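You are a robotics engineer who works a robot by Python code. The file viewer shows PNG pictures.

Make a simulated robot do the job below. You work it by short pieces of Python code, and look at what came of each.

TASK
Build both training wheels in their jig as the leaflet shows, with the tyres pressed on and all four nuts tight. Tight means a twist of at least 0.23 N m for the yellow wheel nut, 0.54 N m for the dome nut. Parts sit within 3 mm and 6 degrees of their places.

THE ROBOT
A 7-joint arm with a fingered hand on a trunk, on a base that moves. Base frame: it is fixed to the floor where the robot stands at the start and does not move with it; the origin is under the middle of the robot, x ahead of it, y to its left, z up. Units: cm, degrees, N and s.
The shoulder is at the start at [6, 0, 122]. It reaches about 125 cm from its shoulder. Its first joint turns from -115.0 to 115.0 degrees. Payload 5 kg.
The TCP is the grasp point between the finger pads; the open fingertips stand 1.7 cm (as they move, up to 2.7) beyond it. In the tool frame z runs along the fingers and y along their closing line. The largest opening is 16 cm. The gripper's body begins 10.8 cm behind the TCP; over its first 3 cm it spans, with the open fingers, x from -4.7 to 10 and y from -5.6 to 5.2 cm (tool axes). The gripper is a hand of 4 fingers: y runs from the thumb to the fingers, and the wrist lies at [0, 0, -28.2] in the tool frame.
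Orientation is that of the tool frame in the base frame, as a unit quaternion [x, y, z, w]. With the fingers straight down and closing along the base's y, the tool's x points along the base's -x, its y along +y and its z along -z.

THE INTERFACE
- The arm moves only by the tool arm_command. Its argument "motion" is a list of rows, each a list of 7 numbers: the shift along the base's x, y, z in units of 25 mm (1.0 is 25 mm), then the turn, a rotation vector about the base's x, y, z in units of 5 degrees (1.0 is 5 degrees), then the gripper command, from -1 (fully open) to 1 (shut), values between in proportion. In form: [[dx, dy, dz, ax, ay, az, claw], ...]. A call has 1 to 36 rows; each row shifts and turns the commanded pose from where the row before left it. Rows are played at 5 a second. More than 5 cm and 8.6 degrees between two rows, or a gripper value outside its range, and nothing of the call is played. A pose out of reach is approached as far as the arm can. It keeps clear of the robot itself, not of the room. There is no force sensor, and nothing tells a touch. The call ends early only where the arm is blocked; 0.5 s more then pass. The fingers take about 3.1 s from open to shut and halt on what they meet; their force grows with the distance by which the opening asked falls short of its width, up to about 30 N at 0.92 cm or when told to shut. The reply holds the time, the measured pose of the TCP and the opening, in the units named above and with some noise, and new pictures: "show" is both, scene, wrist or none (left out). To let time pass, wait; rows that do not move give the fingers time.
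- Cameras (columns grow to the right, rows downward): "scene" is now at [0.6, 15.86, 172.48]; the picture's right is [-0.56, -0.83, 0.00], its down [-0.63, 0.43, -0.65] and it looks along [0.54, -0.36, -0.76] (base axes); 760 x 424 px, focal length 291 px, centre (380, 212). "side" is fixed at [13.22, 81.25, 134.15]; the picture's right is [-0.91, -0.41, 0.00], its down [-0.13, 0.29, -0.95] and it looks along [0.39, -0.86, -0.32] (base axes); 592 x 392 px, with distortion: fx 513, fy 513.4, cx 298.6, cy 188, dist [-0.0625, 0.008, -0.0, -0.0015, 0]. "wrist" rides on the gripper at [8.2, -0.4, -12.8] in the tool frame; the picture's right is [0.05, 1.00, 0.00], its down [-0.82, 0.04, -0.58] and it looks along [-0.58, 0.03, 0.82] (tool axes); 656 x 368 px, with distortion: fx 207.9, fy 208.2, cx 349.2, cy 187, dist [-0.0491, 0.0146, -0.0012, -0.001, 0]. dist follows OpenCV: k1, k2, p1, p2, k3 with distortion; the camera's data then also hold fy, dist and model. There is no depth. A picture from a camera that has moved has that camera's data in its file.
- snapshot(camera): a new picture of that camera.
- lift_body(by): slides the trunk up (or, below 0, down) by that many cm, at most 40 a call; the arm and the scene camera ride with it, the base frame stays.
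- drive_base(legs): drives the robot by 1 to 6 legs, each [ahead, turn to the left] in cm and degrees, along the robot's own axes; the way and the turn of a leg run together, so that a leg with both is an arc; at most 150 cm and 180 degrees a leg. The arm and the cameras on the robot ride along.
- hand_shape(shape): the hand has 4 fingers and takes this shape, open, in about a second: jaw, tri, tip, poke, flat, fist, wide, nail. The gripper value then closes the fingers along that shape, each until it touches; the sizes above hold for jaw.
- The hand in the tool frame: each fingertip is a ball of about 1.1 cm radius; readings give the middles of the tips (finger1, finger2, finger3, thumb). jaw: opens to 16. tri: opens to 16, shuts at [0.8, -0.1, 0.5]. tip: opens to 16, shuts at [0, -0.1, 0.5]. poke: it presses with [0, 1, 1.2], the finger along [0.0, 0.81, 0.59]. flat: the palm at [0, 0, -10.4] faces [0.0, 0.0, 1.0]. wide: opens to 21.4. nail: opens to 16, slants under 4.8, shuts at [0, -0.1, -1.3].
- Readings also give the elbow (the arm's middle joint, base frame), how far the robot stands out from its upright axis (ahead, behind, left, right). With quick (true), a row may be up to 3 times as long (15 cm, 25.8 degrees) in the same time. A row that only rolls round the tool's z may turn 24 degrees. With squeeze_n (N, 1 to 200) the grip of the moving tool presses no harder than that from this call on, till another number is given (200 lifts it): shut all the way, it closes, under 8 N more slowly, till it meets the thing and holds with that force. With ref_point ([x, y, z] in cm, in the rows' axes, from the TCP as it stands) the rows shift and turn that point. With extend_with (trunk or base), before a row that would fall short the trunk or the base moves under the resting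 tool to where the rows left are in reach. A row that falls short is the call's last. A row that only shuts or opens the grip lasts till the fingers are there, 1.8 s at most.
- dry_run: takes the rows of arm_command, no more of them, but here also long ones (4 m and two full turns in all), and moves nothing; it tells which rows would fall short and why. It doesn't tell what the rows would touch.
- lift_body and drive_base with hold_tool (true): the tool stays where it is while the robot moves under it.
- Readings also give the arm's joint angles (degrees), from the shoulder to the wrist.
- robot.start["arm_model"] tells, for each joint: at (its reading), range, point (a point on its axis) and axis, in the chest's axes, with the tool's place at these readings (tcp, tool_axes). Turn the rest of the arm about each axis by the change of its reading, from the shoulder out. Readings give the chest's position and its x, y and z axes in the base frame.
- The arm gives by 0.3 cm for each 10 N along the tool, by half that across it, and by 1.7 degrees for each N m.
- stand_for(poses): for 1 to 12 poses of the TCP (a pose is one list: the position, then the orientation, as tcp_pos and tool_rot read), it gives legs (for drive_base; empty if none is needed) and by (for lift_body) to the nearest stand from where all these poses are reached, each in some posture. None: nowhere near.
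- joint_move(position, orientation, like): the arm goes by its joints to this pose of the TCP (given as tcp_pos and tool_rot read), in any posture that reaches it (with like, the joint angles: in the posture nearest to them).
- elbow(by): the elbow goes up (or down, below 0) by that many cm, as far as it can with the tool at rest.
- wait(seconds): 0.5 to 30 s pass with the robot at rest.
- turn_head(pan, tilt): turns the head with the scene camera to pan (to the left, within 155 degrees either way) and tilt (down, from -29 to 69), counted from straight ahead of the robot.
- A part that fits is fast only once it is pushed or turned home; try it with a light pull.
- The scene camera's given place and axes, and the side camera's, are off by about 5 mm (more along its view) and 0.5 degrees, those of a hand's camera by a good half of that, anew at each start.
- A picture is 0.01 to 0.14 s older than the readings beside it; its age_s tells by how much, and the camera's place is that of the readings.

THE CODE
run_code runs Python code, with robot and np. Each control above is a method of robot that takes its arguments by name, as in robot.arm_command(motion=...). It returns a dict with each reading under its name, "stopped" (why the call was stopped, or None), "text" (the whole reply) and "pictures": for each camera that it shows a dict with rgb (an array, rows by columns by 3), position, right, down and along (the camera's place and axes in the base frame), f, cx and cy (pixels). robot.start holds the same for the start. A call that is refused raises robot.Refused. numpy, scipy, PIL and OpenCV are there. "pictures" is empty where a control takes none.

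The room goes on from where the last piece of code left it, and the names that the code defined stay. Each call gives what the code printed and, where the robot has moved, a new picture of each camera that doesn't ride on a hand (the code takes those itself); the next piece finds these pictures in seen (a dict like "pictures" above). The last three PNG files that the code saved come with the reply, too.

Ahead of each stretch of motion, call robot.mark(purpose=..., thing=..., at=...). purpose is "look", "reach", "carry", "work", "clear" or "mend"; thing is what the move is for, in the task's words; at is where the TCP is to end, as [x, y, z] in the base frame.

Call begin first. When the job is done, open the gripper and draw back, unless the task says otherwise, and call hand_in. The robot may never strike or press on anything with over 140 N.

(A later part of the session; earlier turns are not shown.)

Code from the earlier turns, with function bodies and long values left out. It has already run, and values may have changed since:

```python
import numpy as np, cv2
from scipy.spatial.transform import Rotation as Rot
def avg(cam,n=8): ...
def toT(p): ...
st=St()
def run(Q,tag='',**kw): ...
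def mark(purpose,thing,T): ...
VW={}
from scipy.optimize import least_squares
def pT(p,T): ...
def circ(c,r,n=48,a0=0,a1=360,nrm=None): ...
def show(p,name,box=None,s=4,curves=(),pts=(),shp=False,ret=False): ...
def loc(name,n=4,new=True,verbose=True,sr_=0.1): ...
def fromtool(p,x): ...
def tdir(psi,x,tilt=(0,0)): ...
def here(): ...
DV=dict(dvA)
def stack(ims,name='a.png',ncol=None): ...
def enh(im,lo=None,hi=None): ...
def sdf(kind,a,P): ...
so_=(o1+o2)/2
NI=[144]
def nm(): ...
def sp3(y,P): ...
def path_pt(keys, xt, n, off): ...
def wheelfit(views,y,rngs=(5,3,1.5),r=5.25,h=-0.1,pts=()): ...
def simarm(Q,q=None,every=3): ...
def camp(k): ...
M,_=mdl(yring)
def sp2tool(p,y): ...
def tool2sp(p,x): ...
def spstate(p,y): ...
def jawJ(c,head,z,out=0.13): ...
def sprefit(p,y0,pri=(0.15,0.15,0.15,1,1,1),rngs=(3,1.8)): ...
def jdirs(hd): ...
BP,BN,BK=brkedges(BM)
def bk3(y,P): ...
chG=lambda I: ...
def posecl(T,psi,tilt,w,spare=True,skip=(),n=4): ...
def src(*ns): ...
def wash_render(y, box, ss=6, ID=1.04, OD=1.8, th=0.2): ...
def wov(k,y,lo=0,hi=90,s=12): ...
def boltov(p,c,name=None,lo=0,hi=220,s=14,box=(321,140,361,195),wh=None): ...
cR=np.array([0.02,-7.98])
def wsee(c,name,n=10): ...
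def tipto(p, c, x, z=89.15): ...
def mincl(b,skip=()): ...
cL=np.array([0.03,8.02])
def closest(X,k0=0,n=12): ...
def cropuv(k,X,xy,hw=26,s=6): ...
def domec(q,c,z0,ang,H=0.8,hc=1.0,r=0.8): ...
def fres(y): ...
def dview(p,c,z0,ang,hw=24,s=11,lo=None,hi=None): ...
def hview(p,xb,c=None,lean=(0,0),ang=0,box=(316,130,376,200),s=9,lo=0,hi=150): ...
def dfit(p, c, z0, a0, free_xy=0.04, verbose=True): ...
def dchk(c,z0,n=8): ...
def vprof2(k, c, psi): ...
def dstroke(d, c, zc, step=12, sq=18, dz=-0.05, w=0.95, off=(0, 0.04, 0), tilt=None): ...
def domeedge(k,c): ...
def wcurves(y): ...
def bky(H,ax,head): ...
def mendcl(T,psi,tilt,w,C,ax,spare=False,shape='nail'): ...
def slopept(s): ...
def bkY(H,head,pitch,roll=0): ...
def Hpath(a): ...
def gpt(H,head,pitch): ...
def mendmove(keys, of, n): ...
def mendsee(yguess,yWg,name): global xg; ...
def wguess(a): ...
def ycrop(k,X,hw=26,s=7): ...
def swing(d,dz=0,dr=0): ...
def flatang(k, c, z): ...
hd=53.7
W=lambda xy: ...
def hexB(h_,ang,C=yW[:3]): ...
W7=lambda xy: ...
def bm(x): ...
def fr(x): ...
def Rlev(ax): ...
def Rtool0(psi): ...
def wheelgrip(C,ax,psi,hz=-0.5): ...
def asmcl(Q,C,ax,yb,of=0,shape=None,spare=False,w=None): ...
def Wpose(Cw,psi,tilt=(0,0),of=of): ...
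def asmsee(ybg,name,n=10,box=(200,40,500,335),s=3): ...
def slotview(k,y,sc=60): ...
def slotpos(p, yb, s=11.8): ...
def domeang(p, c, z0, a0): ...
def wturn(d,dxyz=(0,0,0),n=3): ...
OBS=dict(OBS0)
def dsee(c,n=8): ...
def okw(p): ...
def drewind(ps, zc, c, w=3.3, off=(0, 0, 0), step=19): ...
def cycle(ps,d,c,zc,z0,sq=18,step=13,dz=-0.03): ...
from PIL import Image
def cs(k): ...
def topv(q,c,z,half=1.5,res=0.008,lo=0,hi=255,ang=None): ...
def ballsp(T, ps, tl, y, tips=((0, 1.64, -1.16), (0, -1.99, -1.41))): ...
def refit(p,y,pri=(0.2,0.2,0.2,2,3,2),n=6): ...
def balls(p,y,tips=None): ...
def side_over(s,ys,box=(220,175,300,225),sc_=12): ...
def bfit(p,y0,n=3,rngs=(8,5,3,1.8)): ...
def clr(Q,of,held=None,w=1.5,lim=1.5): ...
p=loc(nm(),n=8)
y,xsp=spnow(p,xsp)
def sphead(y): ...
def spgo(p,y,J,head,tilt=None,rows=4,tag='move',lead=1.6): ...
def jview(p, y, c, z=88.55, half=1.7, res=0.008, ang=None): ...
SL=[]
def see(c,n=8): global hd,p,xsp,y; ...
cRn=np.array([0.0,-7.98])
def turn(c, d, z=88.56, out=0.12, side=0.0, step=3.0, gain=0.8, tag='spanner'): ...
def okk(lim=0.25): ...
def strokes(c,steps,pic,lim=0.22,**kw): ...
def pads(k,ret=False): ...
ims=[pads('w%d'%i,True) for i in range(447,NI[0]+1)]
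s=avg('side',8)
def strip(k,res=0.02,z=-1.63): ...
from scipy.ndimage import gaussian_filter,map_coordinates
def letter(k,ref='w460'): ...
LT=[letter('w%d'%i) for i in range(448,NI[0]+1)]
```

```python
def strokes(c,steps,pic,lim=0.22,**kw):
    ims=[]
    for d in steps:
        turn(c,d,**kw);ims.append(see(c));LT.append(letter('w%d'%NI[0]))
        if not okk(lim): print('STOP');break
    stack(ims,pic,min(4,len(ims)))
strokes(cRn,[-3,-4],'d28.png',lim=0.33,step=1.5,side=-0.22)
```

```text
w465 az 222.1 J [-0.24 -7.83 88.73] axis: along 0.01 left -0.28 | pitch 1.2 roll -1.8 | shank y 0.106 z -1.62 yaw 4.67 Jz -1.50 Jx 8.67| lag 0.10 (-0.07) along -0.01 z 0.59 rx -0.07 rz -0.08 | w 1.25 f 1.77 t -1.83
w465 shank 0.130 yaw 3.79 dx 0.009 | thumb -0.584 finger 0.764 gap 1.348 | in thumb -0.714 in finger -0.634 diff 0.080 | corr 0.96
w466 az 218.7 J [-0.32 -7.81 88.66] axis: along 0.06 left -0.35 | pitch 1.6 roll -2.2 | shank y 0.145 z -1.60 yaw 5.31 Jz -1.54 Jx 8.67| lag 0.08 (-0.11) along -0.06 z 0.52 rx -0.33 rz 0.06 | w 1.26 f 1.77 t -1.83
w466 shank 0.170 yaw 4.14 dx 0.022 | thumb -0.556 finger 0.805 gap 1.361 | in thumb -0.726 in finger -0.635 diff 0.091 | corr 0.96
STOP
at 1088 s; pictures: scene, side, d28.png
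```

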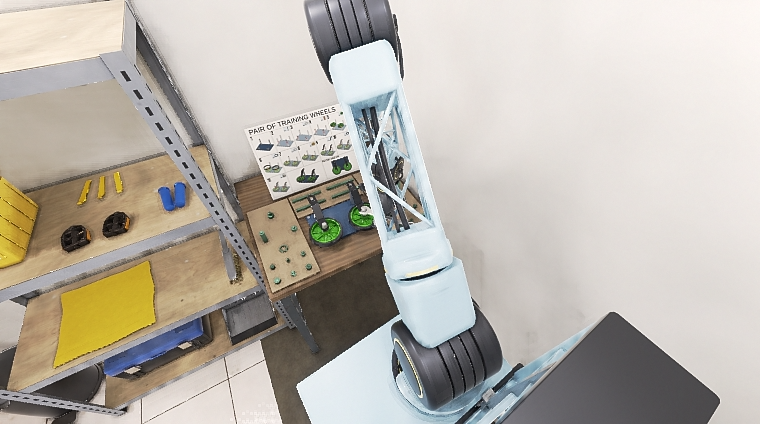

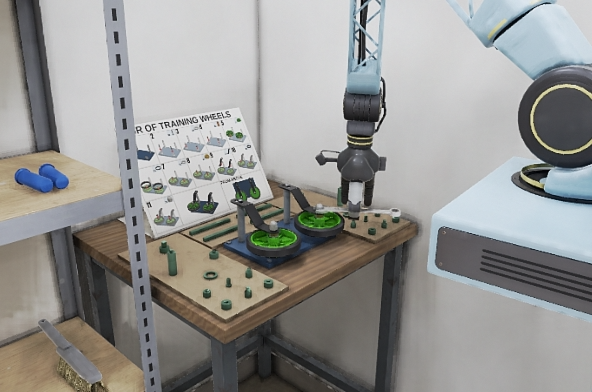

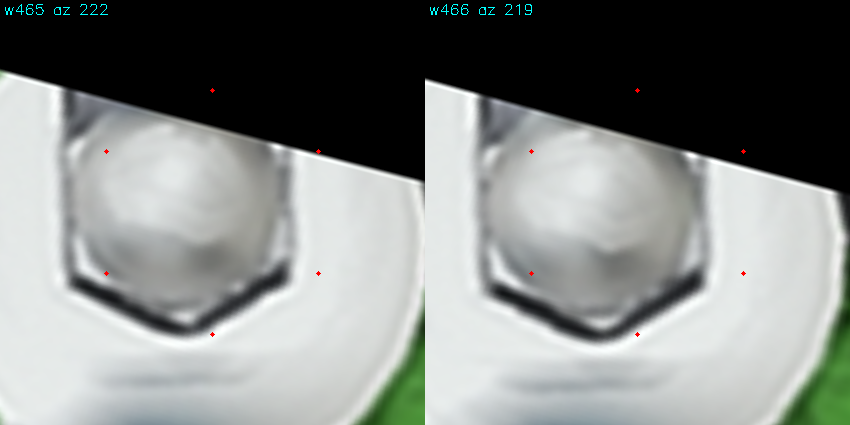

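```python
strokes(cRn,[+6,+4],'d28.png',lim=0.45,step=2.0,side=0.0)
```

```text
w467 az 221.8 J [-0.25 -7.8  88.7 ] axis: along -0.00 left -0.31 | pitch 1.3 roll -2.7 | shank y 0.079 z -1.59 yaw 2.40 Jz -1.46 Jx 8.70| lag -0.16 (-0.28) along -0.01 z 0.55 rx 0.20 rz -0.17 | w 1.26 f 1.77 t -1.83
w467 shank 0.112 yaw 1.64 dx 0.042 | thumb -0.576 finger 0.754 gap 1.330 | in thumb -0.688 in finger -0.642 diff 0.047 | corr 0.97
w468 az 225.7 J [-0.19 -7.98 88.63] axis: along 0.10 left -0.16 | pitch 0.9 roll -2.0 | shank y 0.038 z -1.58 yaw 2.30 Jz -1.38 Jx 8.69| lag -0.12 (-0.26) along -0.00 z 0.57 rx 0.17 rz -0.04 | w 1.24 f 1.77 t -1.83
w468 shank 0.074 yaw 1.52 dx 0.023 | thumb -0.610 finger 0.699 gap 1.309 | in thumb -0.684 in finger -0.625 diff 0.058 | corr 0.97
at 1090 s; pictures: scene, side, d28.png
```

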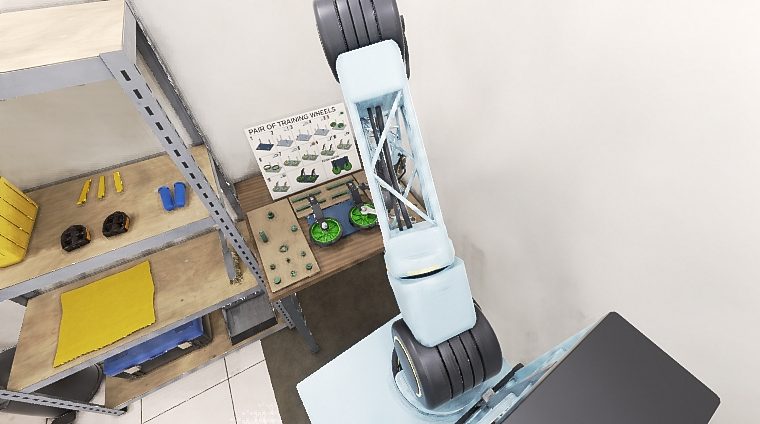

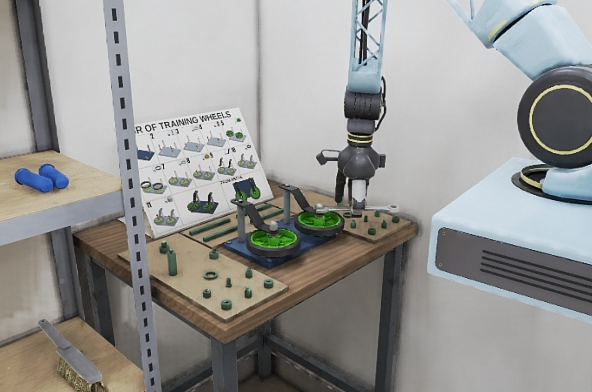

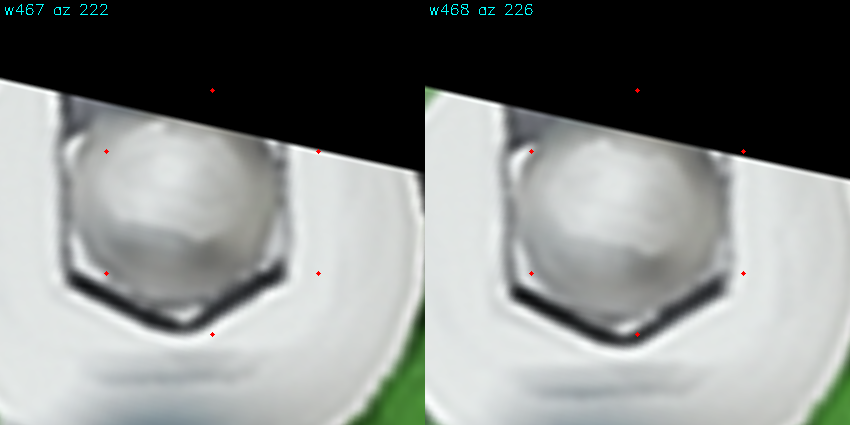

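```python
spgo(p,y,jawJ(cRn,hd,88.75,out=0.16),hd,rows=2)
spgo_p=None
T0=here();run(np.array([np.r_[T0+[0,0,dz],st.psi,st.tilt,1.0] for dz in(0.15,0.4,0.8,1.3,1.8,2.1)]),'off',quiet=True)
im=see(cRn);LT.append(letter('w%d'%NI[0]))
wheelfit([(p,np.zeros(2),0.7,3,1.5),(avg('side',6),so_,1.5,10,0.6)],[0,-8,85.95,0,0],rngs=(5,3,1.5))
stack([show(p,'',(290,0,400,85),s=7,shp=True,ret=True,curves=[sp3(y,M)]),topv(p,cRn,88.55,half=2.0,res=0.007,ang=0)],'d27.png')
```

```text
w469 az 226.6 J [-0.06 -7.95 89.73] axis: along 0.01 left -0.07 | pitch -2.2 roll -2.4 | shank y 0.045 z -0.98 yaw 3.14 Jz -0.32 Jx 8.77| lag -0.13 (-0.20) along 0.01 z 0.52 rx 0.16 rz -0.05 | w 1.26 f 1.71 t -1.83
w469 shank 0.055 yaw 2.75 dx 0.179 | thumb -0.704 finger 0.594 gap 1.298 | in thumb -0.758 in finger -0.540 diff 0.219 | corr 0.83
  rim [-0.22 -8.01 85.86  0.53 -2.87] axis [-0.05 -0.01  1.  ] lean 2.9 n [51, 73] 97 head bottom [-0.05 -7.98 82.51] nut mid [-0.26 -8.02 86.83]
at 1093 s; pictures: scene, side, d27.png
```

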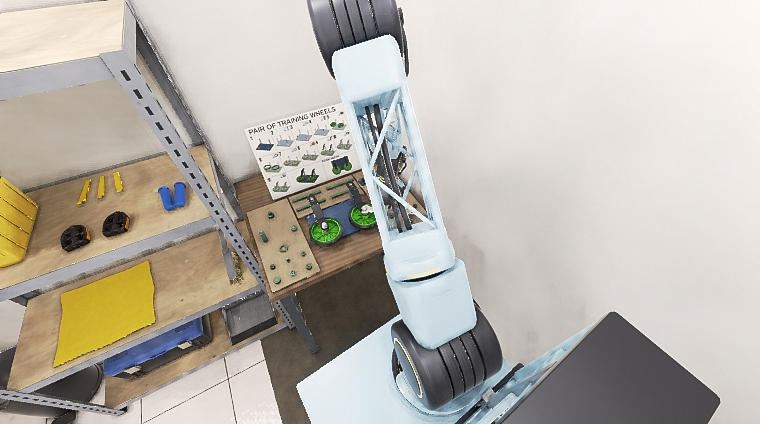

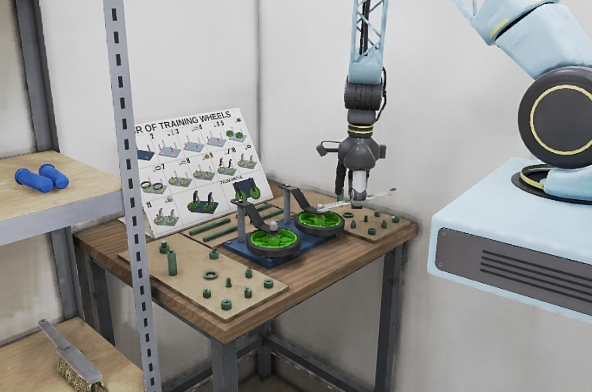

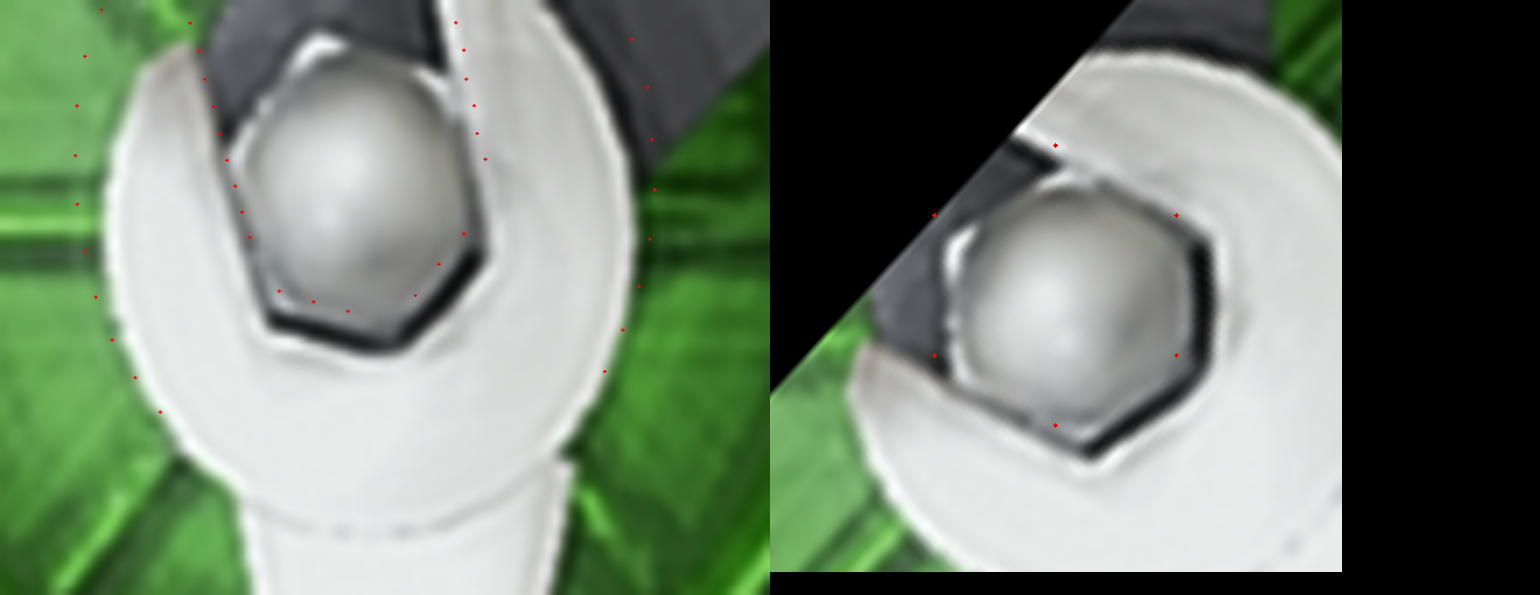

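```python
y0=np.r_[-0.2,-8.15,88.65,np.degrees((Rot.from_rotvec([0,0,46.6+90.4],degrees=True)*Rot.from_rotvec([14,2,0],degrees=True)).as_rotvec())]
y=y0.copy()
for i in range(8): y=sprefit(p,y,pri=(0.3,0.3,0.3,3,3,3),rngs=(6,3,1.8))
spstate(p,y);xsp=sp2tool(p,y);print(balls(p,y,((0,1.71,-1.16),(0,-1.85,-1.41))),st.last['fingertips'])
s=avg('side',6)
stack([show(p,'',(230,0,480,330),s=3,shp=True,ret=True,curves=[sp3(y,M)]),show(s,'',(270,160,410,250),s=7,shp=True,ret=True,curves=[pT(s,sp3(y,M))+so_])],'d31.png')
```

```text
J [-0.2  -8.18 88.78] heading 45.8 pitch -12.4 roll -2.4 | shank top at pinch [ 0.03 -1.59] J in tool [ 8.49 -0.68  0.62]
[[-1.68, -0.48, -0.42], [1.87, -0.64, -0.16]] [[2.95, 9.47, 0.37], [0.04, 1.71, -1.26], [-3.02, 9.45, 0.44], [-0.02, -1.83, -1.47]]
at 1093 s; pictures: d31.png
```

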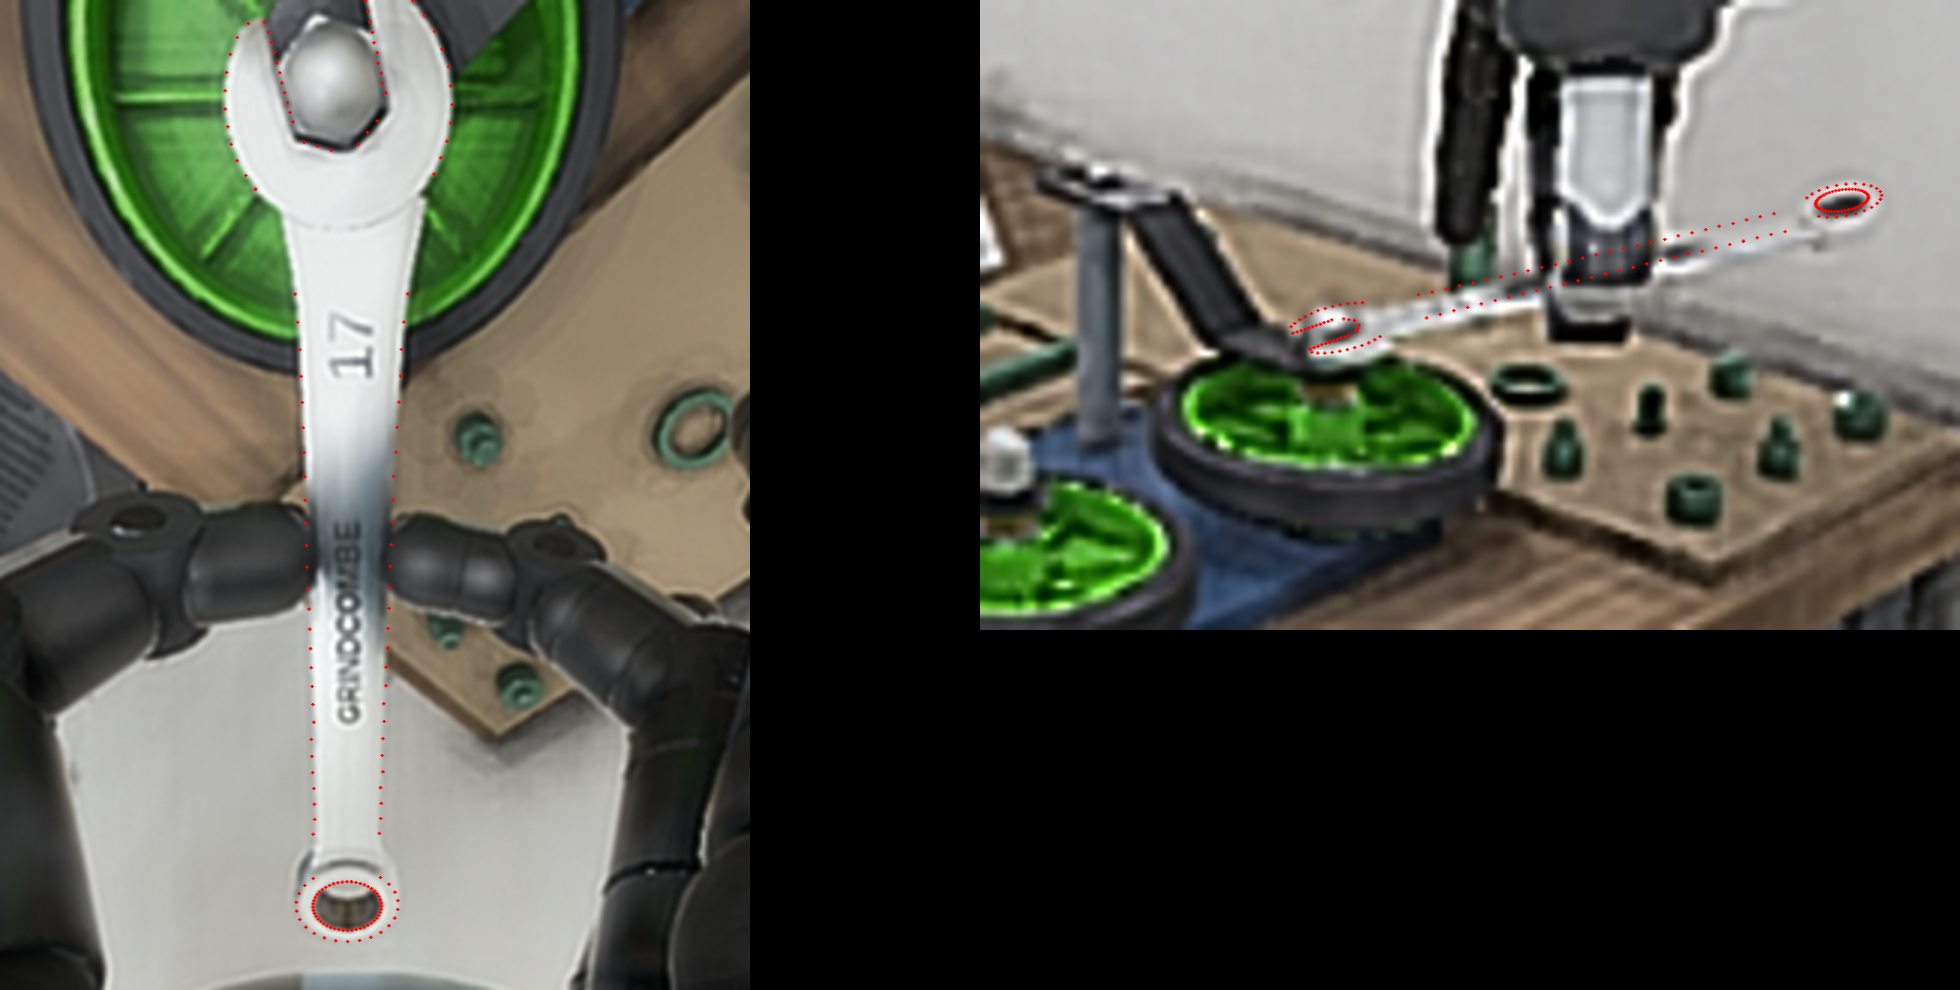

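```python
hd=sphead(y);cN=np.array([-0.13,-8.11])
ims=[jview(p,y,cN,half=1.4,res=0.005)]
for k,az in(('w460',247.7),('w466',218.7),('w467',221.8),('w468',225.7)):
    r=[a for a in SL if a['k']==k][0];yy=np.r_[r['J'],0,0,az-180+90.4];al_,lf_=jdirs(az-180)
    im=jview(camp(k),yy,r['J'][:2]+0.12*al_[:2],half=1.4,res=0.005);ims.append(im)
ims=[enh(i,90,240) for i in ims]
stack(ims,'d32.png',3)
```

```text
at 1093 s; pictures: d32.png
```

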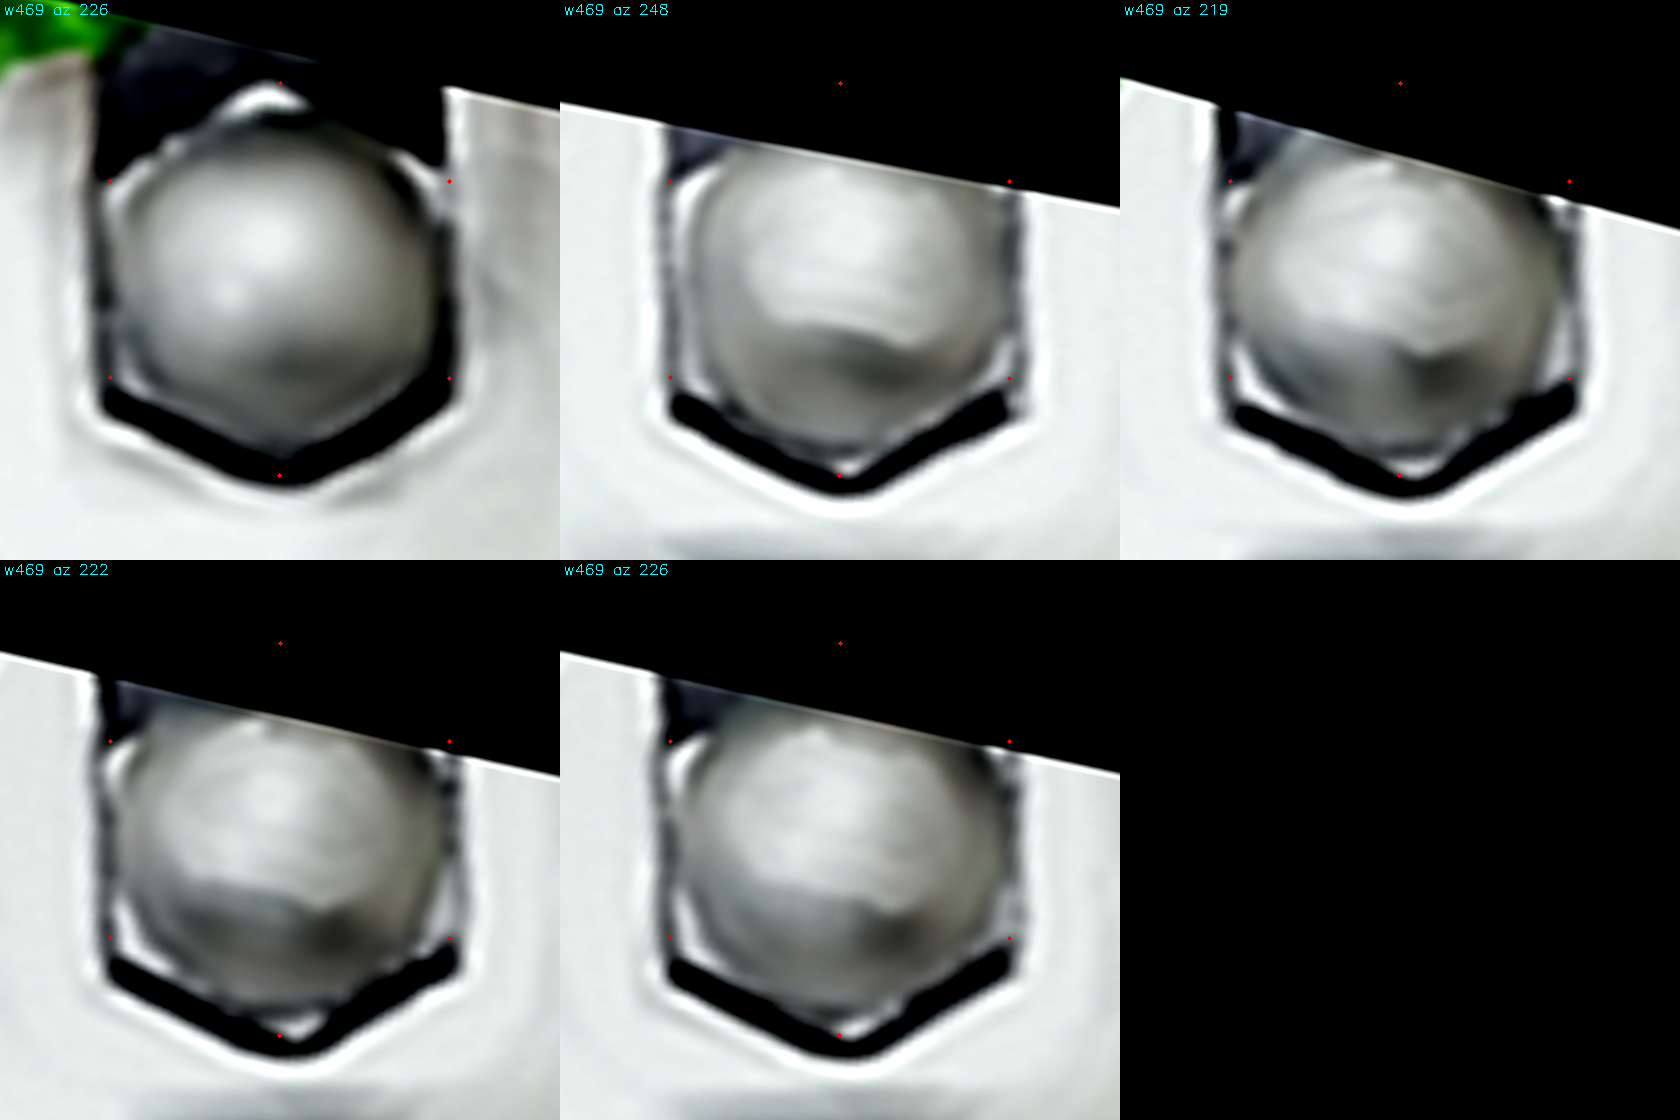

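```python
def spokes(k,c,z=85.0):
    q=camp(k);an=np.radians(np.arange(0,360,0.5));rs=np.arange(2.9,4.3,0.1)
    P=np.array([[[c[0]+r*np.cos(a),c[1]+r*np.sin(a),z] for a in an] for r in rs]);w=pT(q,P.reshape(-1,3)).reshape(len(rs),len(an),2).astype(np.float32)
    I=cv2.remap(np.ascontiguousarray(np.asarray(q['rgb'],np.float32)),w[...,0],w[...,1],cv2.INTER_CUBIC);return I
ims=[]
for k in ['w457']+['w%d'%i for i in range(460,470)]:
    r=[a for a in SL if a['k']==k];c=cRn.copy()
    if r and k!='w469': al_,lf_=jdirs(r[0]['az']-180);c=cRn+(r[0]['J'][:2]+0.12*al_[:2]-cRn)*0.45
    im=cv2.resize(enh(spokes(k,c),0,220),(1440,70),interpolation=cv2.INTER_CUBIC).copy();cv2.putText(im,k+(' %.0f'%r[0]['az'] if r else ''),(3,14),0,0.5,(255,255,255),1)
    for a in range(0,360,15): cv2.line(im,(a*4,60),(a*4,70),(255,0,0),1)
    ims.append(im)
stack(ims,'d33.png',1)
```

```text
at 1093 s; pictures: d33.png
```

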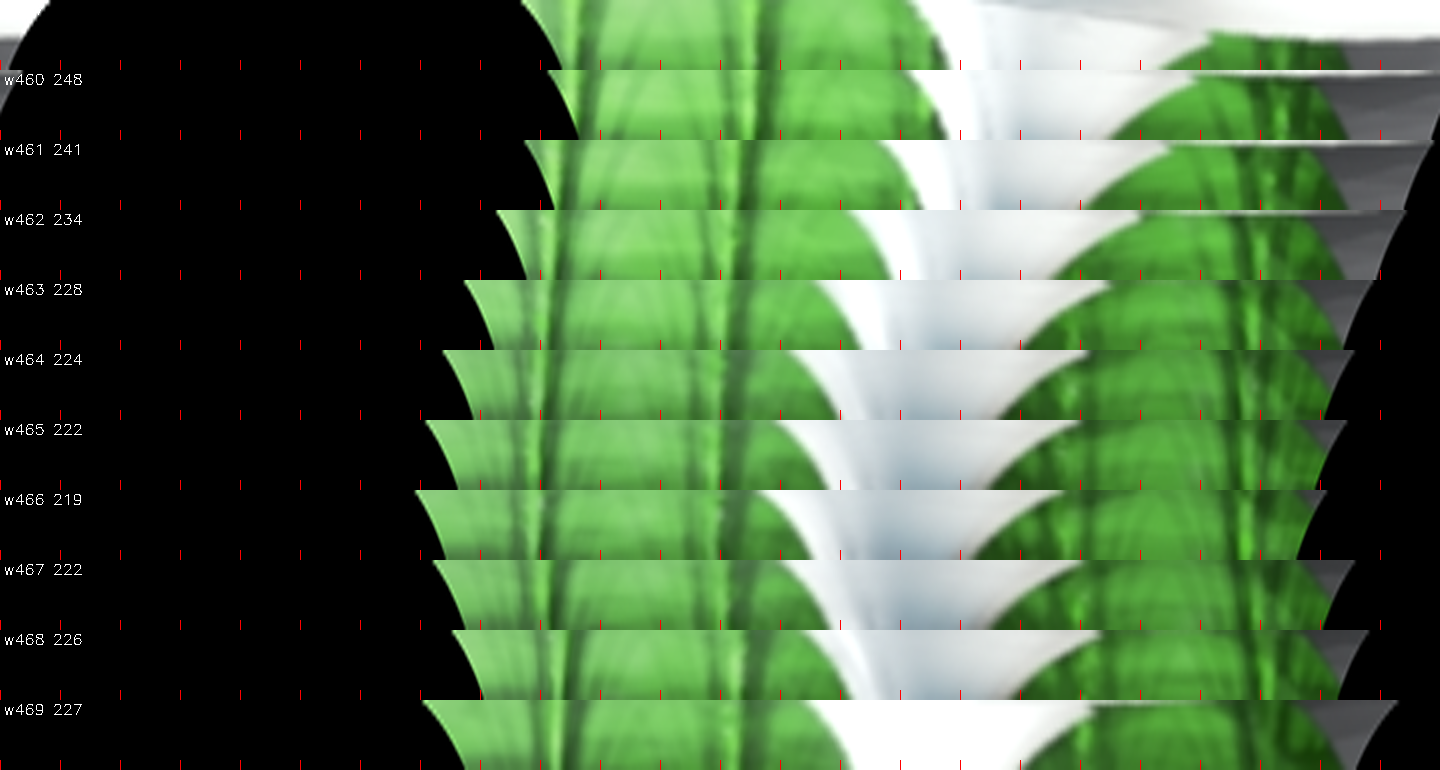

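```python
xp=np.array([0,0.03,-1.35]);pin=fromtool(p,xp);hd=sphead(y);h2=hd+3.6;J2=jawJ(cRn,h2,88.62,out=0.17)
r0=pin-y[:3];L3=np.linalg.norm(r0);az0=np.arctan2(r0[1],r0[0])+np.radians(3.6);dz=r0[2]-0.95;Lh=np.sqrt(L3**2-dz**2)
pin2=J2+[Lh*np.cos(az0),Lh*np.sin(az0),dz];print(pin,pin2,r0)
c0=here()+tdir(st.psi,xp,st.tilt)
mark('clear','right dome nut',pin2)
run(np.array([np.r_[c0+(pin2-pin)*[b,b,a]-tdir(st.psi+3.6*b,xp,st.tilt),st.psi+3.6*b,st.tilt,1.0] for a,b in((0.1,0.3),(0.35,0.65),(0.65,0.9),(0.9,1),(1,1))]),'ease',quiet=True)
xsp=sp2tool(p,np.r_[y[:3],np.degrees((Rot.from_rotvec(y[3:],degrees=True)*Rot.from_rotvec([-6,0,0],degrees=True)).as_rotvec())]);xsp[:3]=[8.68,-0.68,-0.3]
def see2(c,n=8):
    global xsp
    im=see(c,n);return im
src_=None
p=loc(nm(),n=8,verbose=False);y=tool2sp(p,xsp)
for i in range(8): y=sprefit(p,y,pri=(0.3,0.3,0.3,3,3,3),rngs=(6,3,1.8))
spstate(p,y);xsp=sp2tool(p,y);hd=sphead(y);print(st.off,st.last['width'])
stack([show(p,'',(280,0,410,280),s=3,shp=True,ret=True,curves=[sp3(y,M)]),enh(jview(p,y,cRn,half=1.4,res=0.005),60,240),cv2.resize(enh(spokes('w%d'%NI[0],cRn),0,220)[:,240:480],(480,70))],'d31.png')
```

```text
[ -5.98 -14.5   90.53] [ -5.54 -14.91  89.42] [-5.79 -6.32  1.75]
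   J [-0.04 -8.27 89.39] heading 48.9 pitch -2.1 roll -1.3 | shank top at pinch [ 0.02 -1.58] J in tool [ 8.71 -0.54 -0.92]
[-0.13 -0.01  0.67] 1.28
at 1094 s; pictures: scene, side, d31.png
```

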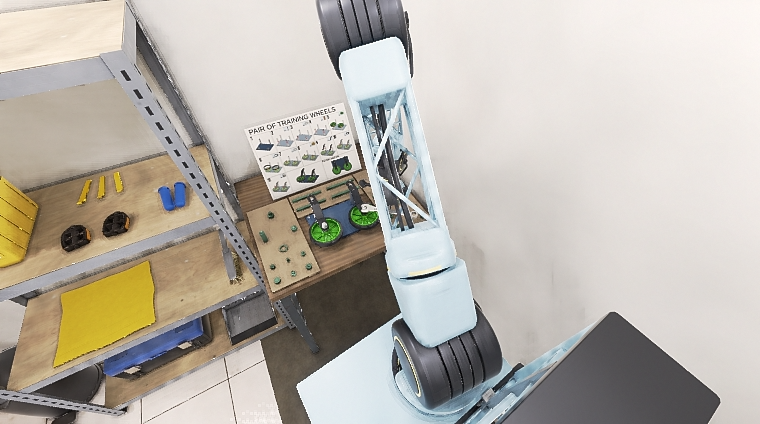

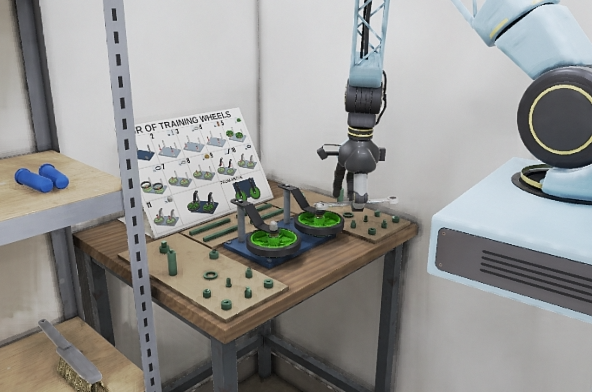

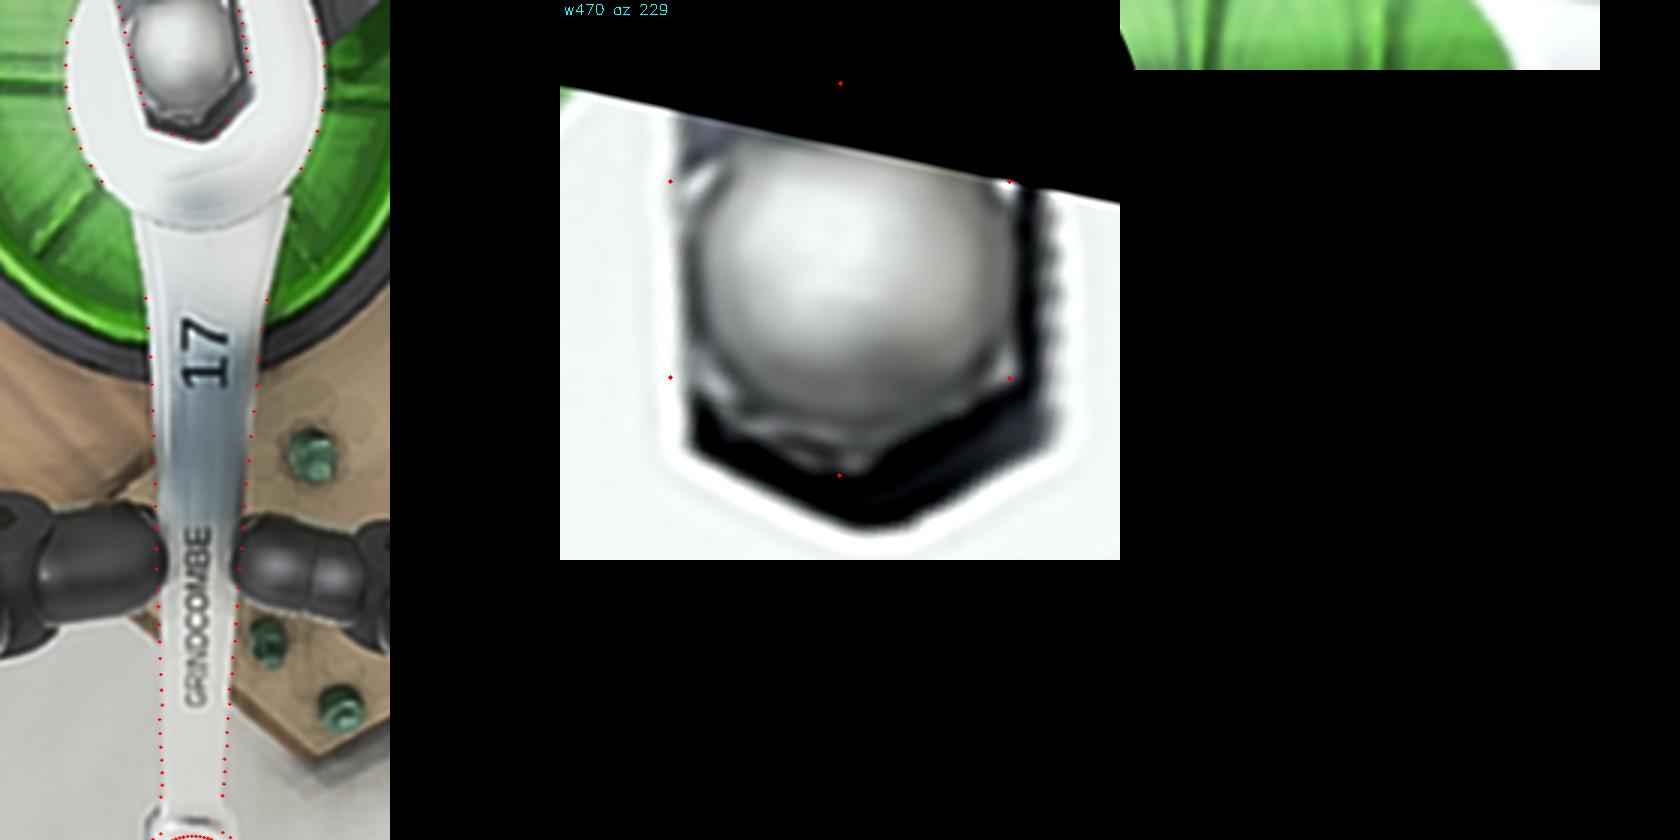

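```python
of=np.array([-0.15,0.12,0.62]);xm=np.array([8.71,-0.54,-0.98]);YAW0=(hd-st.psi-180+180)%360-180;print(YAW0,st.tilt)
tlP=np.array([-3.9,-3.6]);hdP=-70.5;psP=hdP-180-YAW0
def spcl(T,ps,tl,x):
    # clearance of the held spanner (real outline) and of the hand
    Rt=Rot.from_matrix(np.array([tdir(ps,e,tl) for e in np.eye(3)]).T);yy=np.r_[T+Rt.apply(x[:3]),np.degrees((Rt*Rot.from_rotvec(x[3:],degrees=True)).as_rotvec())]
    Pm=np.vstack([[[-10.04+0.007*v+s_,v,80.89+0.013*v-0.7] for v in np.arange(-6.5,8.3,0.5) for s_ in(-0.9,0,0.9)],[[-9.91+1.4*np.cos(a),9.32+1.4*np.sin(a),80.0] for a in np.arange(0,6.28,0.4)]])
    P=sp3(yy,Pm);d={k:round(float(sdf(kd,a,P).min()),2) for k,(kd,a) in OBS.items() if k not in('ynutR','hubR','ynutL','hubL')}
    return yy,sorted(d.items(),key=lambda a:a[1])[:3],posecl(T,ps,tl,1.5,n=2)
xq=xsp.copy();xq[:3]=xm
for az in(109.5,100,92,85,78):
    ps_=psP+az-109.5;Tq=np.r_[cRn,88.6]-tdir(ps_,xm,tlP);yy,a,b=spcl(Tq,ps_,tlP,xq);R=Rot.from_rotvec(yy[3:],degrees=True)
    print(az,round(ps_,1),Tq.round(1),'pitch %.1f'%np.degrees(np.arcsin(R.apply([-0.007,-1,0])[2])),a,b)
Jh=jawJ(cRn,hdP,90.9,out=0.17);J0=here()+st.off+tdir(st.psi,xm,st.tilt)
Q=path_pt([(J0+[0,0,0.5],st.psi,st.tilt),(J0+[0,0,1.7],st.psi-3,st.tilt),(J0+[0,0,2.2],st.psi-10,st.tilt),(Jh+[0,0,0.7],psP+10,tlP),(Jh+[0,0,0.3],psP+3,tlP),(Jh,psP,tlP)],xm,[1,2,2,14,2,2],of)
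Q[:,6]=1;b=clr(Q,of,lim=1.5);simarm(Q,every=5)
```

```text
1.8621845204838223 [-3.1   1.78]
109.5 -252.4 [-3.2  0.2 88.2] pitch -7.6 [('brkRj', 1.52), ('domeR', 1.88), ('boltR', 2.37)] [('whlL', 2.55), ('whlR', 3.19)]
100 -261.9 [-1.8  0.6 88.2] pitch -7.6 [('domeL', 1.21), ('brkRj', 1.52), ('domeR', 1.88)] [('whlL', 2.5), ('whlR', 3.19)]
92 -269.9 [-0.6  0.8 88.2] pitch -7.6 [('domeL', 0.32), ('boltL', 1.0), ('brkRj', 1.51)] [('whlL', 2.58), ('whlR', 3.19)]
85 -276.9 [ 0.5  0.8 88.2] pitch -7.6 [('domeL', 0.38), ('boltL', 1.06), ('brkRj', 1.43)] [('whlL', 2.75), ('whlR', 3.19)]
78 -283.9 [ 1.5  0.7 88.2] pitch -7.6 [('domeL', 1.29), ('brkRj', 1.33), ('brkLj', 1.56)] [('whlL', 1.87), ('whlR', 3.19)]
  clear: {'boltR': (0.39, '0%', 'held'), 'domeR': (-0.23, '2%', 'held')}
0 [  -5.  -15.   88. -133.] q [ 11.  41. -19. 120.  37.  21. -12.] elbow [-23.   1. 157.] wrist [ -7. -15. 116.] err 0.0
5 [  -7.  -13.   90. -150.] q [  4.  39. -25. 123.  41.  22.   4.] elbow [-24.   5. 158.] wrist [ -8. -12. 118.] err 0.0
10 [  -9.   -8.   90. -186.] q [-13.  42. -38. 125.  48.  28.  39.] elbow [-24.  14. 157.] wrist [ -8.  -6. 118.] err 0.0
15 [  -7.   -3.   90. -221.] q [-24.  48. -47. 121.  53.  40.  77.] elbow [-23.  22. 153.] wrist [ -5.  -2. 119.] err 0.0
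20 [  -4.    0.   90. -249.] q [-27.  52. -51. 116.  58.  48. 105.] elbow [-22.  25. 150.] wrist [ -1.  -1. 118.] err 0.0
22 [  -3.    0.   90. -252.] q [-27.  53. -51. 116.  59.  49. 107.] elbow [-22.  25. 150.] wrist [ -1.  -1. 118.] err 0.0
at 1094 s; pictures: none, as the robot has not moved
```

```python
tlP=np.array([-4.0,-4.7])
Q=path_pt([(J0+[0,0,0.5],st.psi,st.tilt),(J0+[0,0,1.7],st.psi-3,st.tilt),(J0+[0,0,2.2],st.psi-10,st.tilt),(Jh+[0,0,0.7],psP+10,tlP),(Jh+[0,0,0.3],psP+3,tlP),(Jh,psP,tlP)],xm,[1,2,2,15,2,2],st.off);Q[:,6]=1
mark('work','right dome nut',np.r_[cRn,88.6]-tdir(psP,xm,tlP));run(Q,'swing')
im=see(cRn);LT.append(letter('w%d'%NI[0]))
stack([show(p,'',(290,0,400,85),s=7,shp=True,ret=True,curves=[sp3(y,M)]),enh(jview(p,y,cRn,half=1.4,res=0.005),40,240),topv(p,cRn,88.55,half=1.6,res=0.006,ang=3.5)],'d27.png')
```

```text
swing t 1099.4 T [-3.2   0.45 90.48] err [-0.03  0.11  0.48] rot [0.05 0.02 0.15] w 1.28 j7 107.2 
  ELBOW [-21.99  25.65 149.63]
w471 az 109.0 J [-0.15 -7.74 90.5 ] axis: along 0.28 left -0.00 | pitch -10.4 roll -0.8 | shank y 0.019 z -1.57 yaw 1.37 Jz -0.65 Jx 8.67| lag 0.11 (-0.01) along -0.07 z 0.59 rx -0.14 rz 0.06 | w 1.28 f 1.71 t -1.83
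w471 shank 0.054 yaw 0.87 dx 0.087 | thumb -0.648 finger 0.649 gap 1.297 | in thumb -0.702 in finger -0.595 diff 0.107 | corr 0.89
at 1099 s; pictures: scene, side
```

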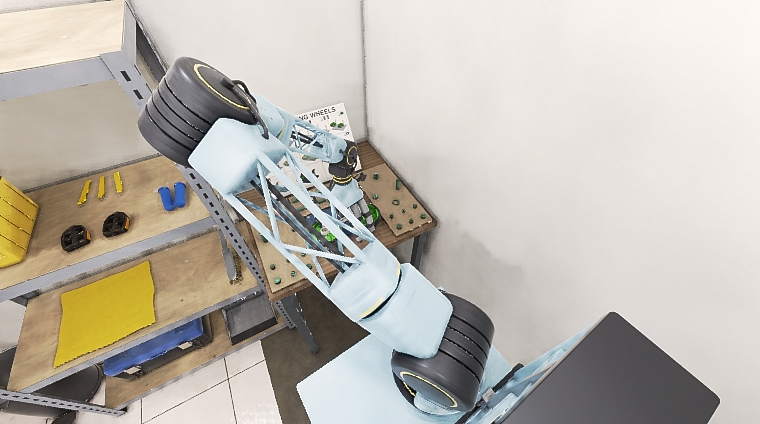

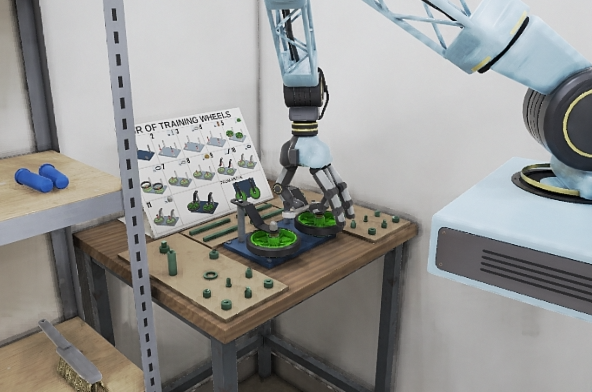

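```python
def look3(c,ang=None,name=None):
    stack([show(p,'',(290,0,410,100),s=6,shp=True,ret=True,curves=[sp3(y,M)]),enh(jview(p,y,c,half=1.4,res=0.005,ang=ang),40,240)],name or 'e%d.png'%NI[0])
look3(cRn,3.5)
```

```text
at 1099 s; pictures: e471.png
```

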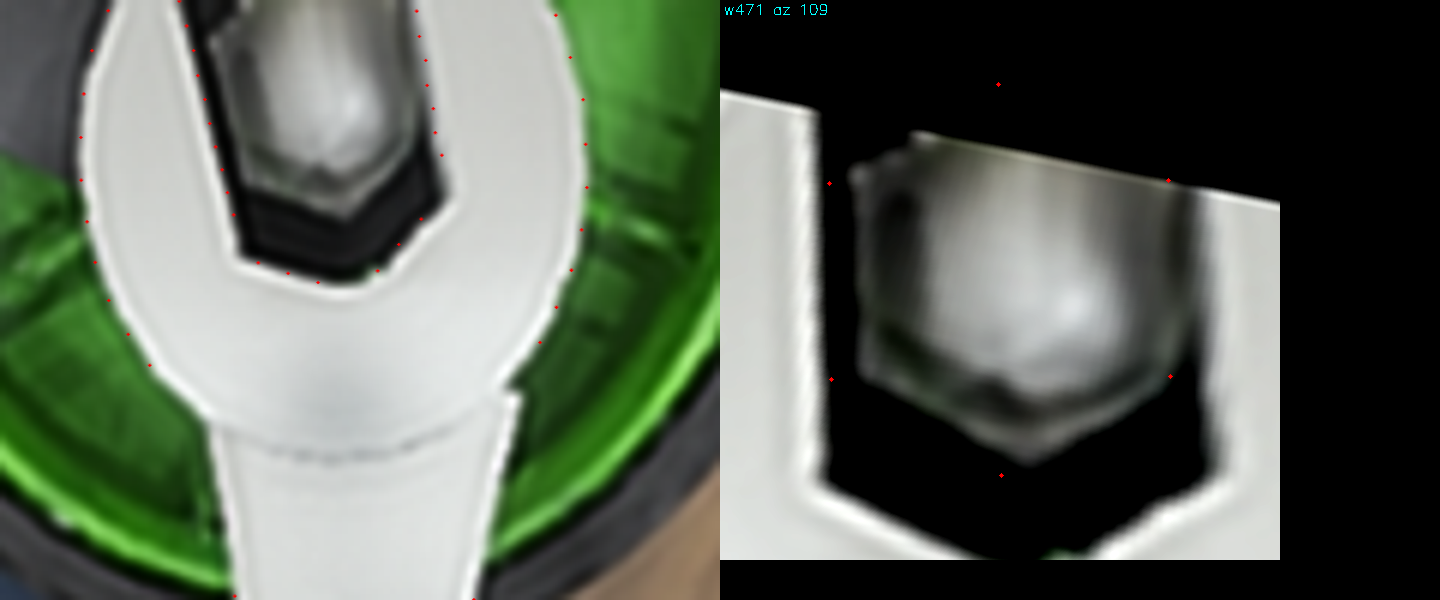

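```python
s=avg('side',8)
print(DV['w471'],DV['w470'],DV['w457'],DV['w438'])
for c in (cL,cR):
    wheelfit([(p,np.zeros(2),1,3,1.5)],[0,c[1],85.95,0,0],rngs=(5,3,1.5))
    wheelfit([(p,np.zeros(2),0.7,3,1.5),(s,so_,1.5,10,0.6)],[0,c[1],85.95,0,0],rngs=(5,3,1.5))
q=loc('w471',new=False)
ybR=bfit(p,bkY([0.03,-7.98,87.48],0,0))
stack([show(dict(p,rgb=enh(p['rgb'],0,200)),'',(0,0,656,330),s=2,shp=True,ret=True,curves=[bk3(bkY([0.03,-7.98,87.48],0,0),BP),circ([0,-8,85.85],5.25,60)[0],circ([0,8,85.85],5.25,60)[0]]),side_over(s,[bkY([0.03,-7.98,87.48],0,0),bkY([0.05,8.02,87.5],0,0)],box=(220,170,350,260),sc_=7)],'e471b.png',1)
```

```text
[-0.13 -0.05 -0.07 -0.03 -0.    0.05] [ 0.04  0.01  0.09 -0.05 -0.01  0.01] [-0.16 -0.   -0.04 -0.07  0.03 -0.02] [-0.1  -0.04 -0.06 -0.09  0.1  -0.02]
  rim [ 0.05  7.98 85.93  1.36  0.97] axis [ 0.02 -0.02  1.  ] lean 1.7 n [51] 47 head bottom [-0.01  8.06 82.58] nut mid [ 0.07  7.96 86.9 ]
  rim [ 0.05  7.96 85.87 -0.48 -0.57] axis [-0.01  0.01  1.  ] lean 0.7 n [51, 78] 98 head bottom [ 0.09  7.93 82.52] nut mid [ 0.05  7.97 86.84]
  rim [ 0.09 -8.33 86.03 10.39  6.83] axis [ 0.12 -0.18  0.98] lean 12.4 n [44] 41 head bottom [-0.31 -7.72 82.75] nut mid [ 0.2  -8.5  86.97]
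  rim [-0.1  -7.99 86.02 -2.51 -0.55] axis [-0.01  0.04  1.  ] lean 2.6 n [46, 49] 81 head bottom [-0.07 -8.14 82.67] nut mid [-0.11 -7.95 86.98]
 loc w471 n 96 med 0.11 dv [-0.13 -0.05 -0.07 -0.03 -0.    0.05] sd [0.03 0.05 0.06] tool [-3.3   0.38 90.6 ] off [-0.12  0.04  0.59] roff [-0.03  0.13  0.06]
   hole [-0.07 -8.13 87.64] heading 3.4 pitch 2.5 roll 1.0 slot [10.92 -7.55 92.18] grip in tool [10.67 -6.46 -0.13] n 6
at 1099 s; pictures: e471b.png
```

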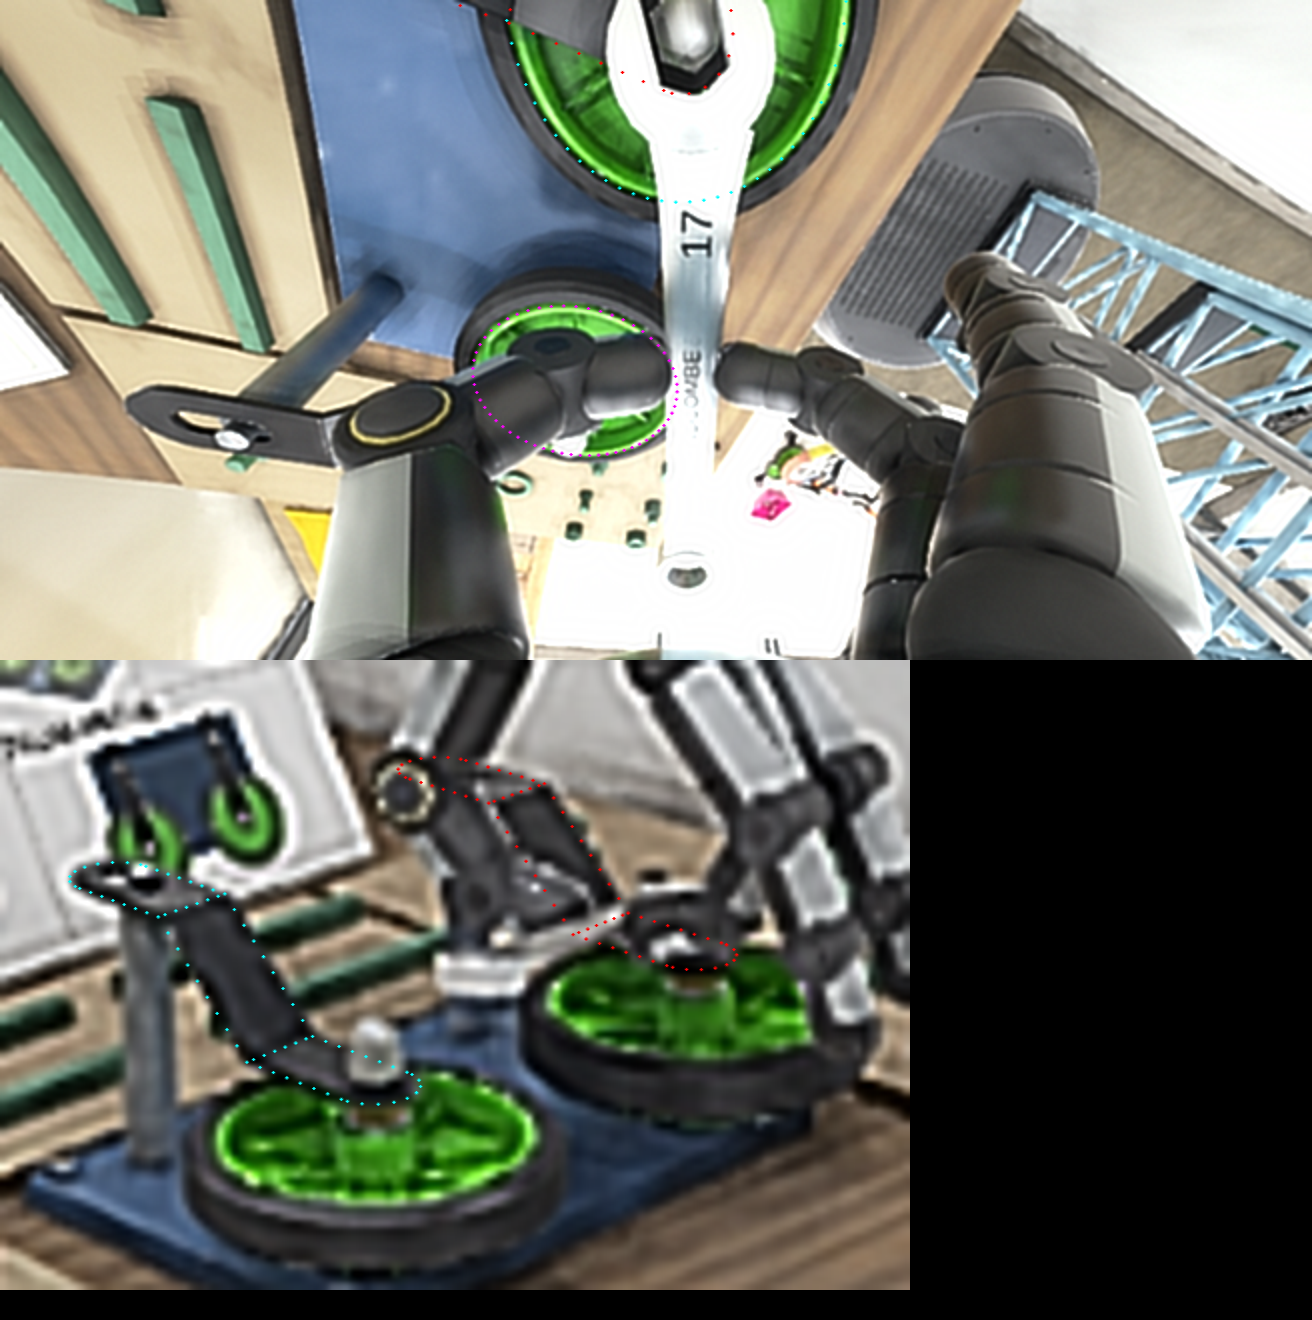

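```python
cR2=np.array([-0.075,-8.11]);hdP=-69.6
spgo(p,y,jawJ(cR2,hdP,89.6,out=0.17),hdP,tilt=[-4.4,-3.8],rows=4)
im=see(cR2);look3(cR2,4.5)
```

```text
w472 az 110.5 J [-0.22 -7.98 89.58] axis: along 0.19 left 0.05 | pitch -9.4 roll -2.4 | shank y 0.021 z -1.57 yaw 1.46 Jz -0.65 Jx 8.67| lag 0.17 (0.05) along -0.08 z 0.57 rx -0.14 rz 0.04 | w 1.28 f 1.71 t -1.83
at 1101 s; pictures: scene, side, e472.png
```

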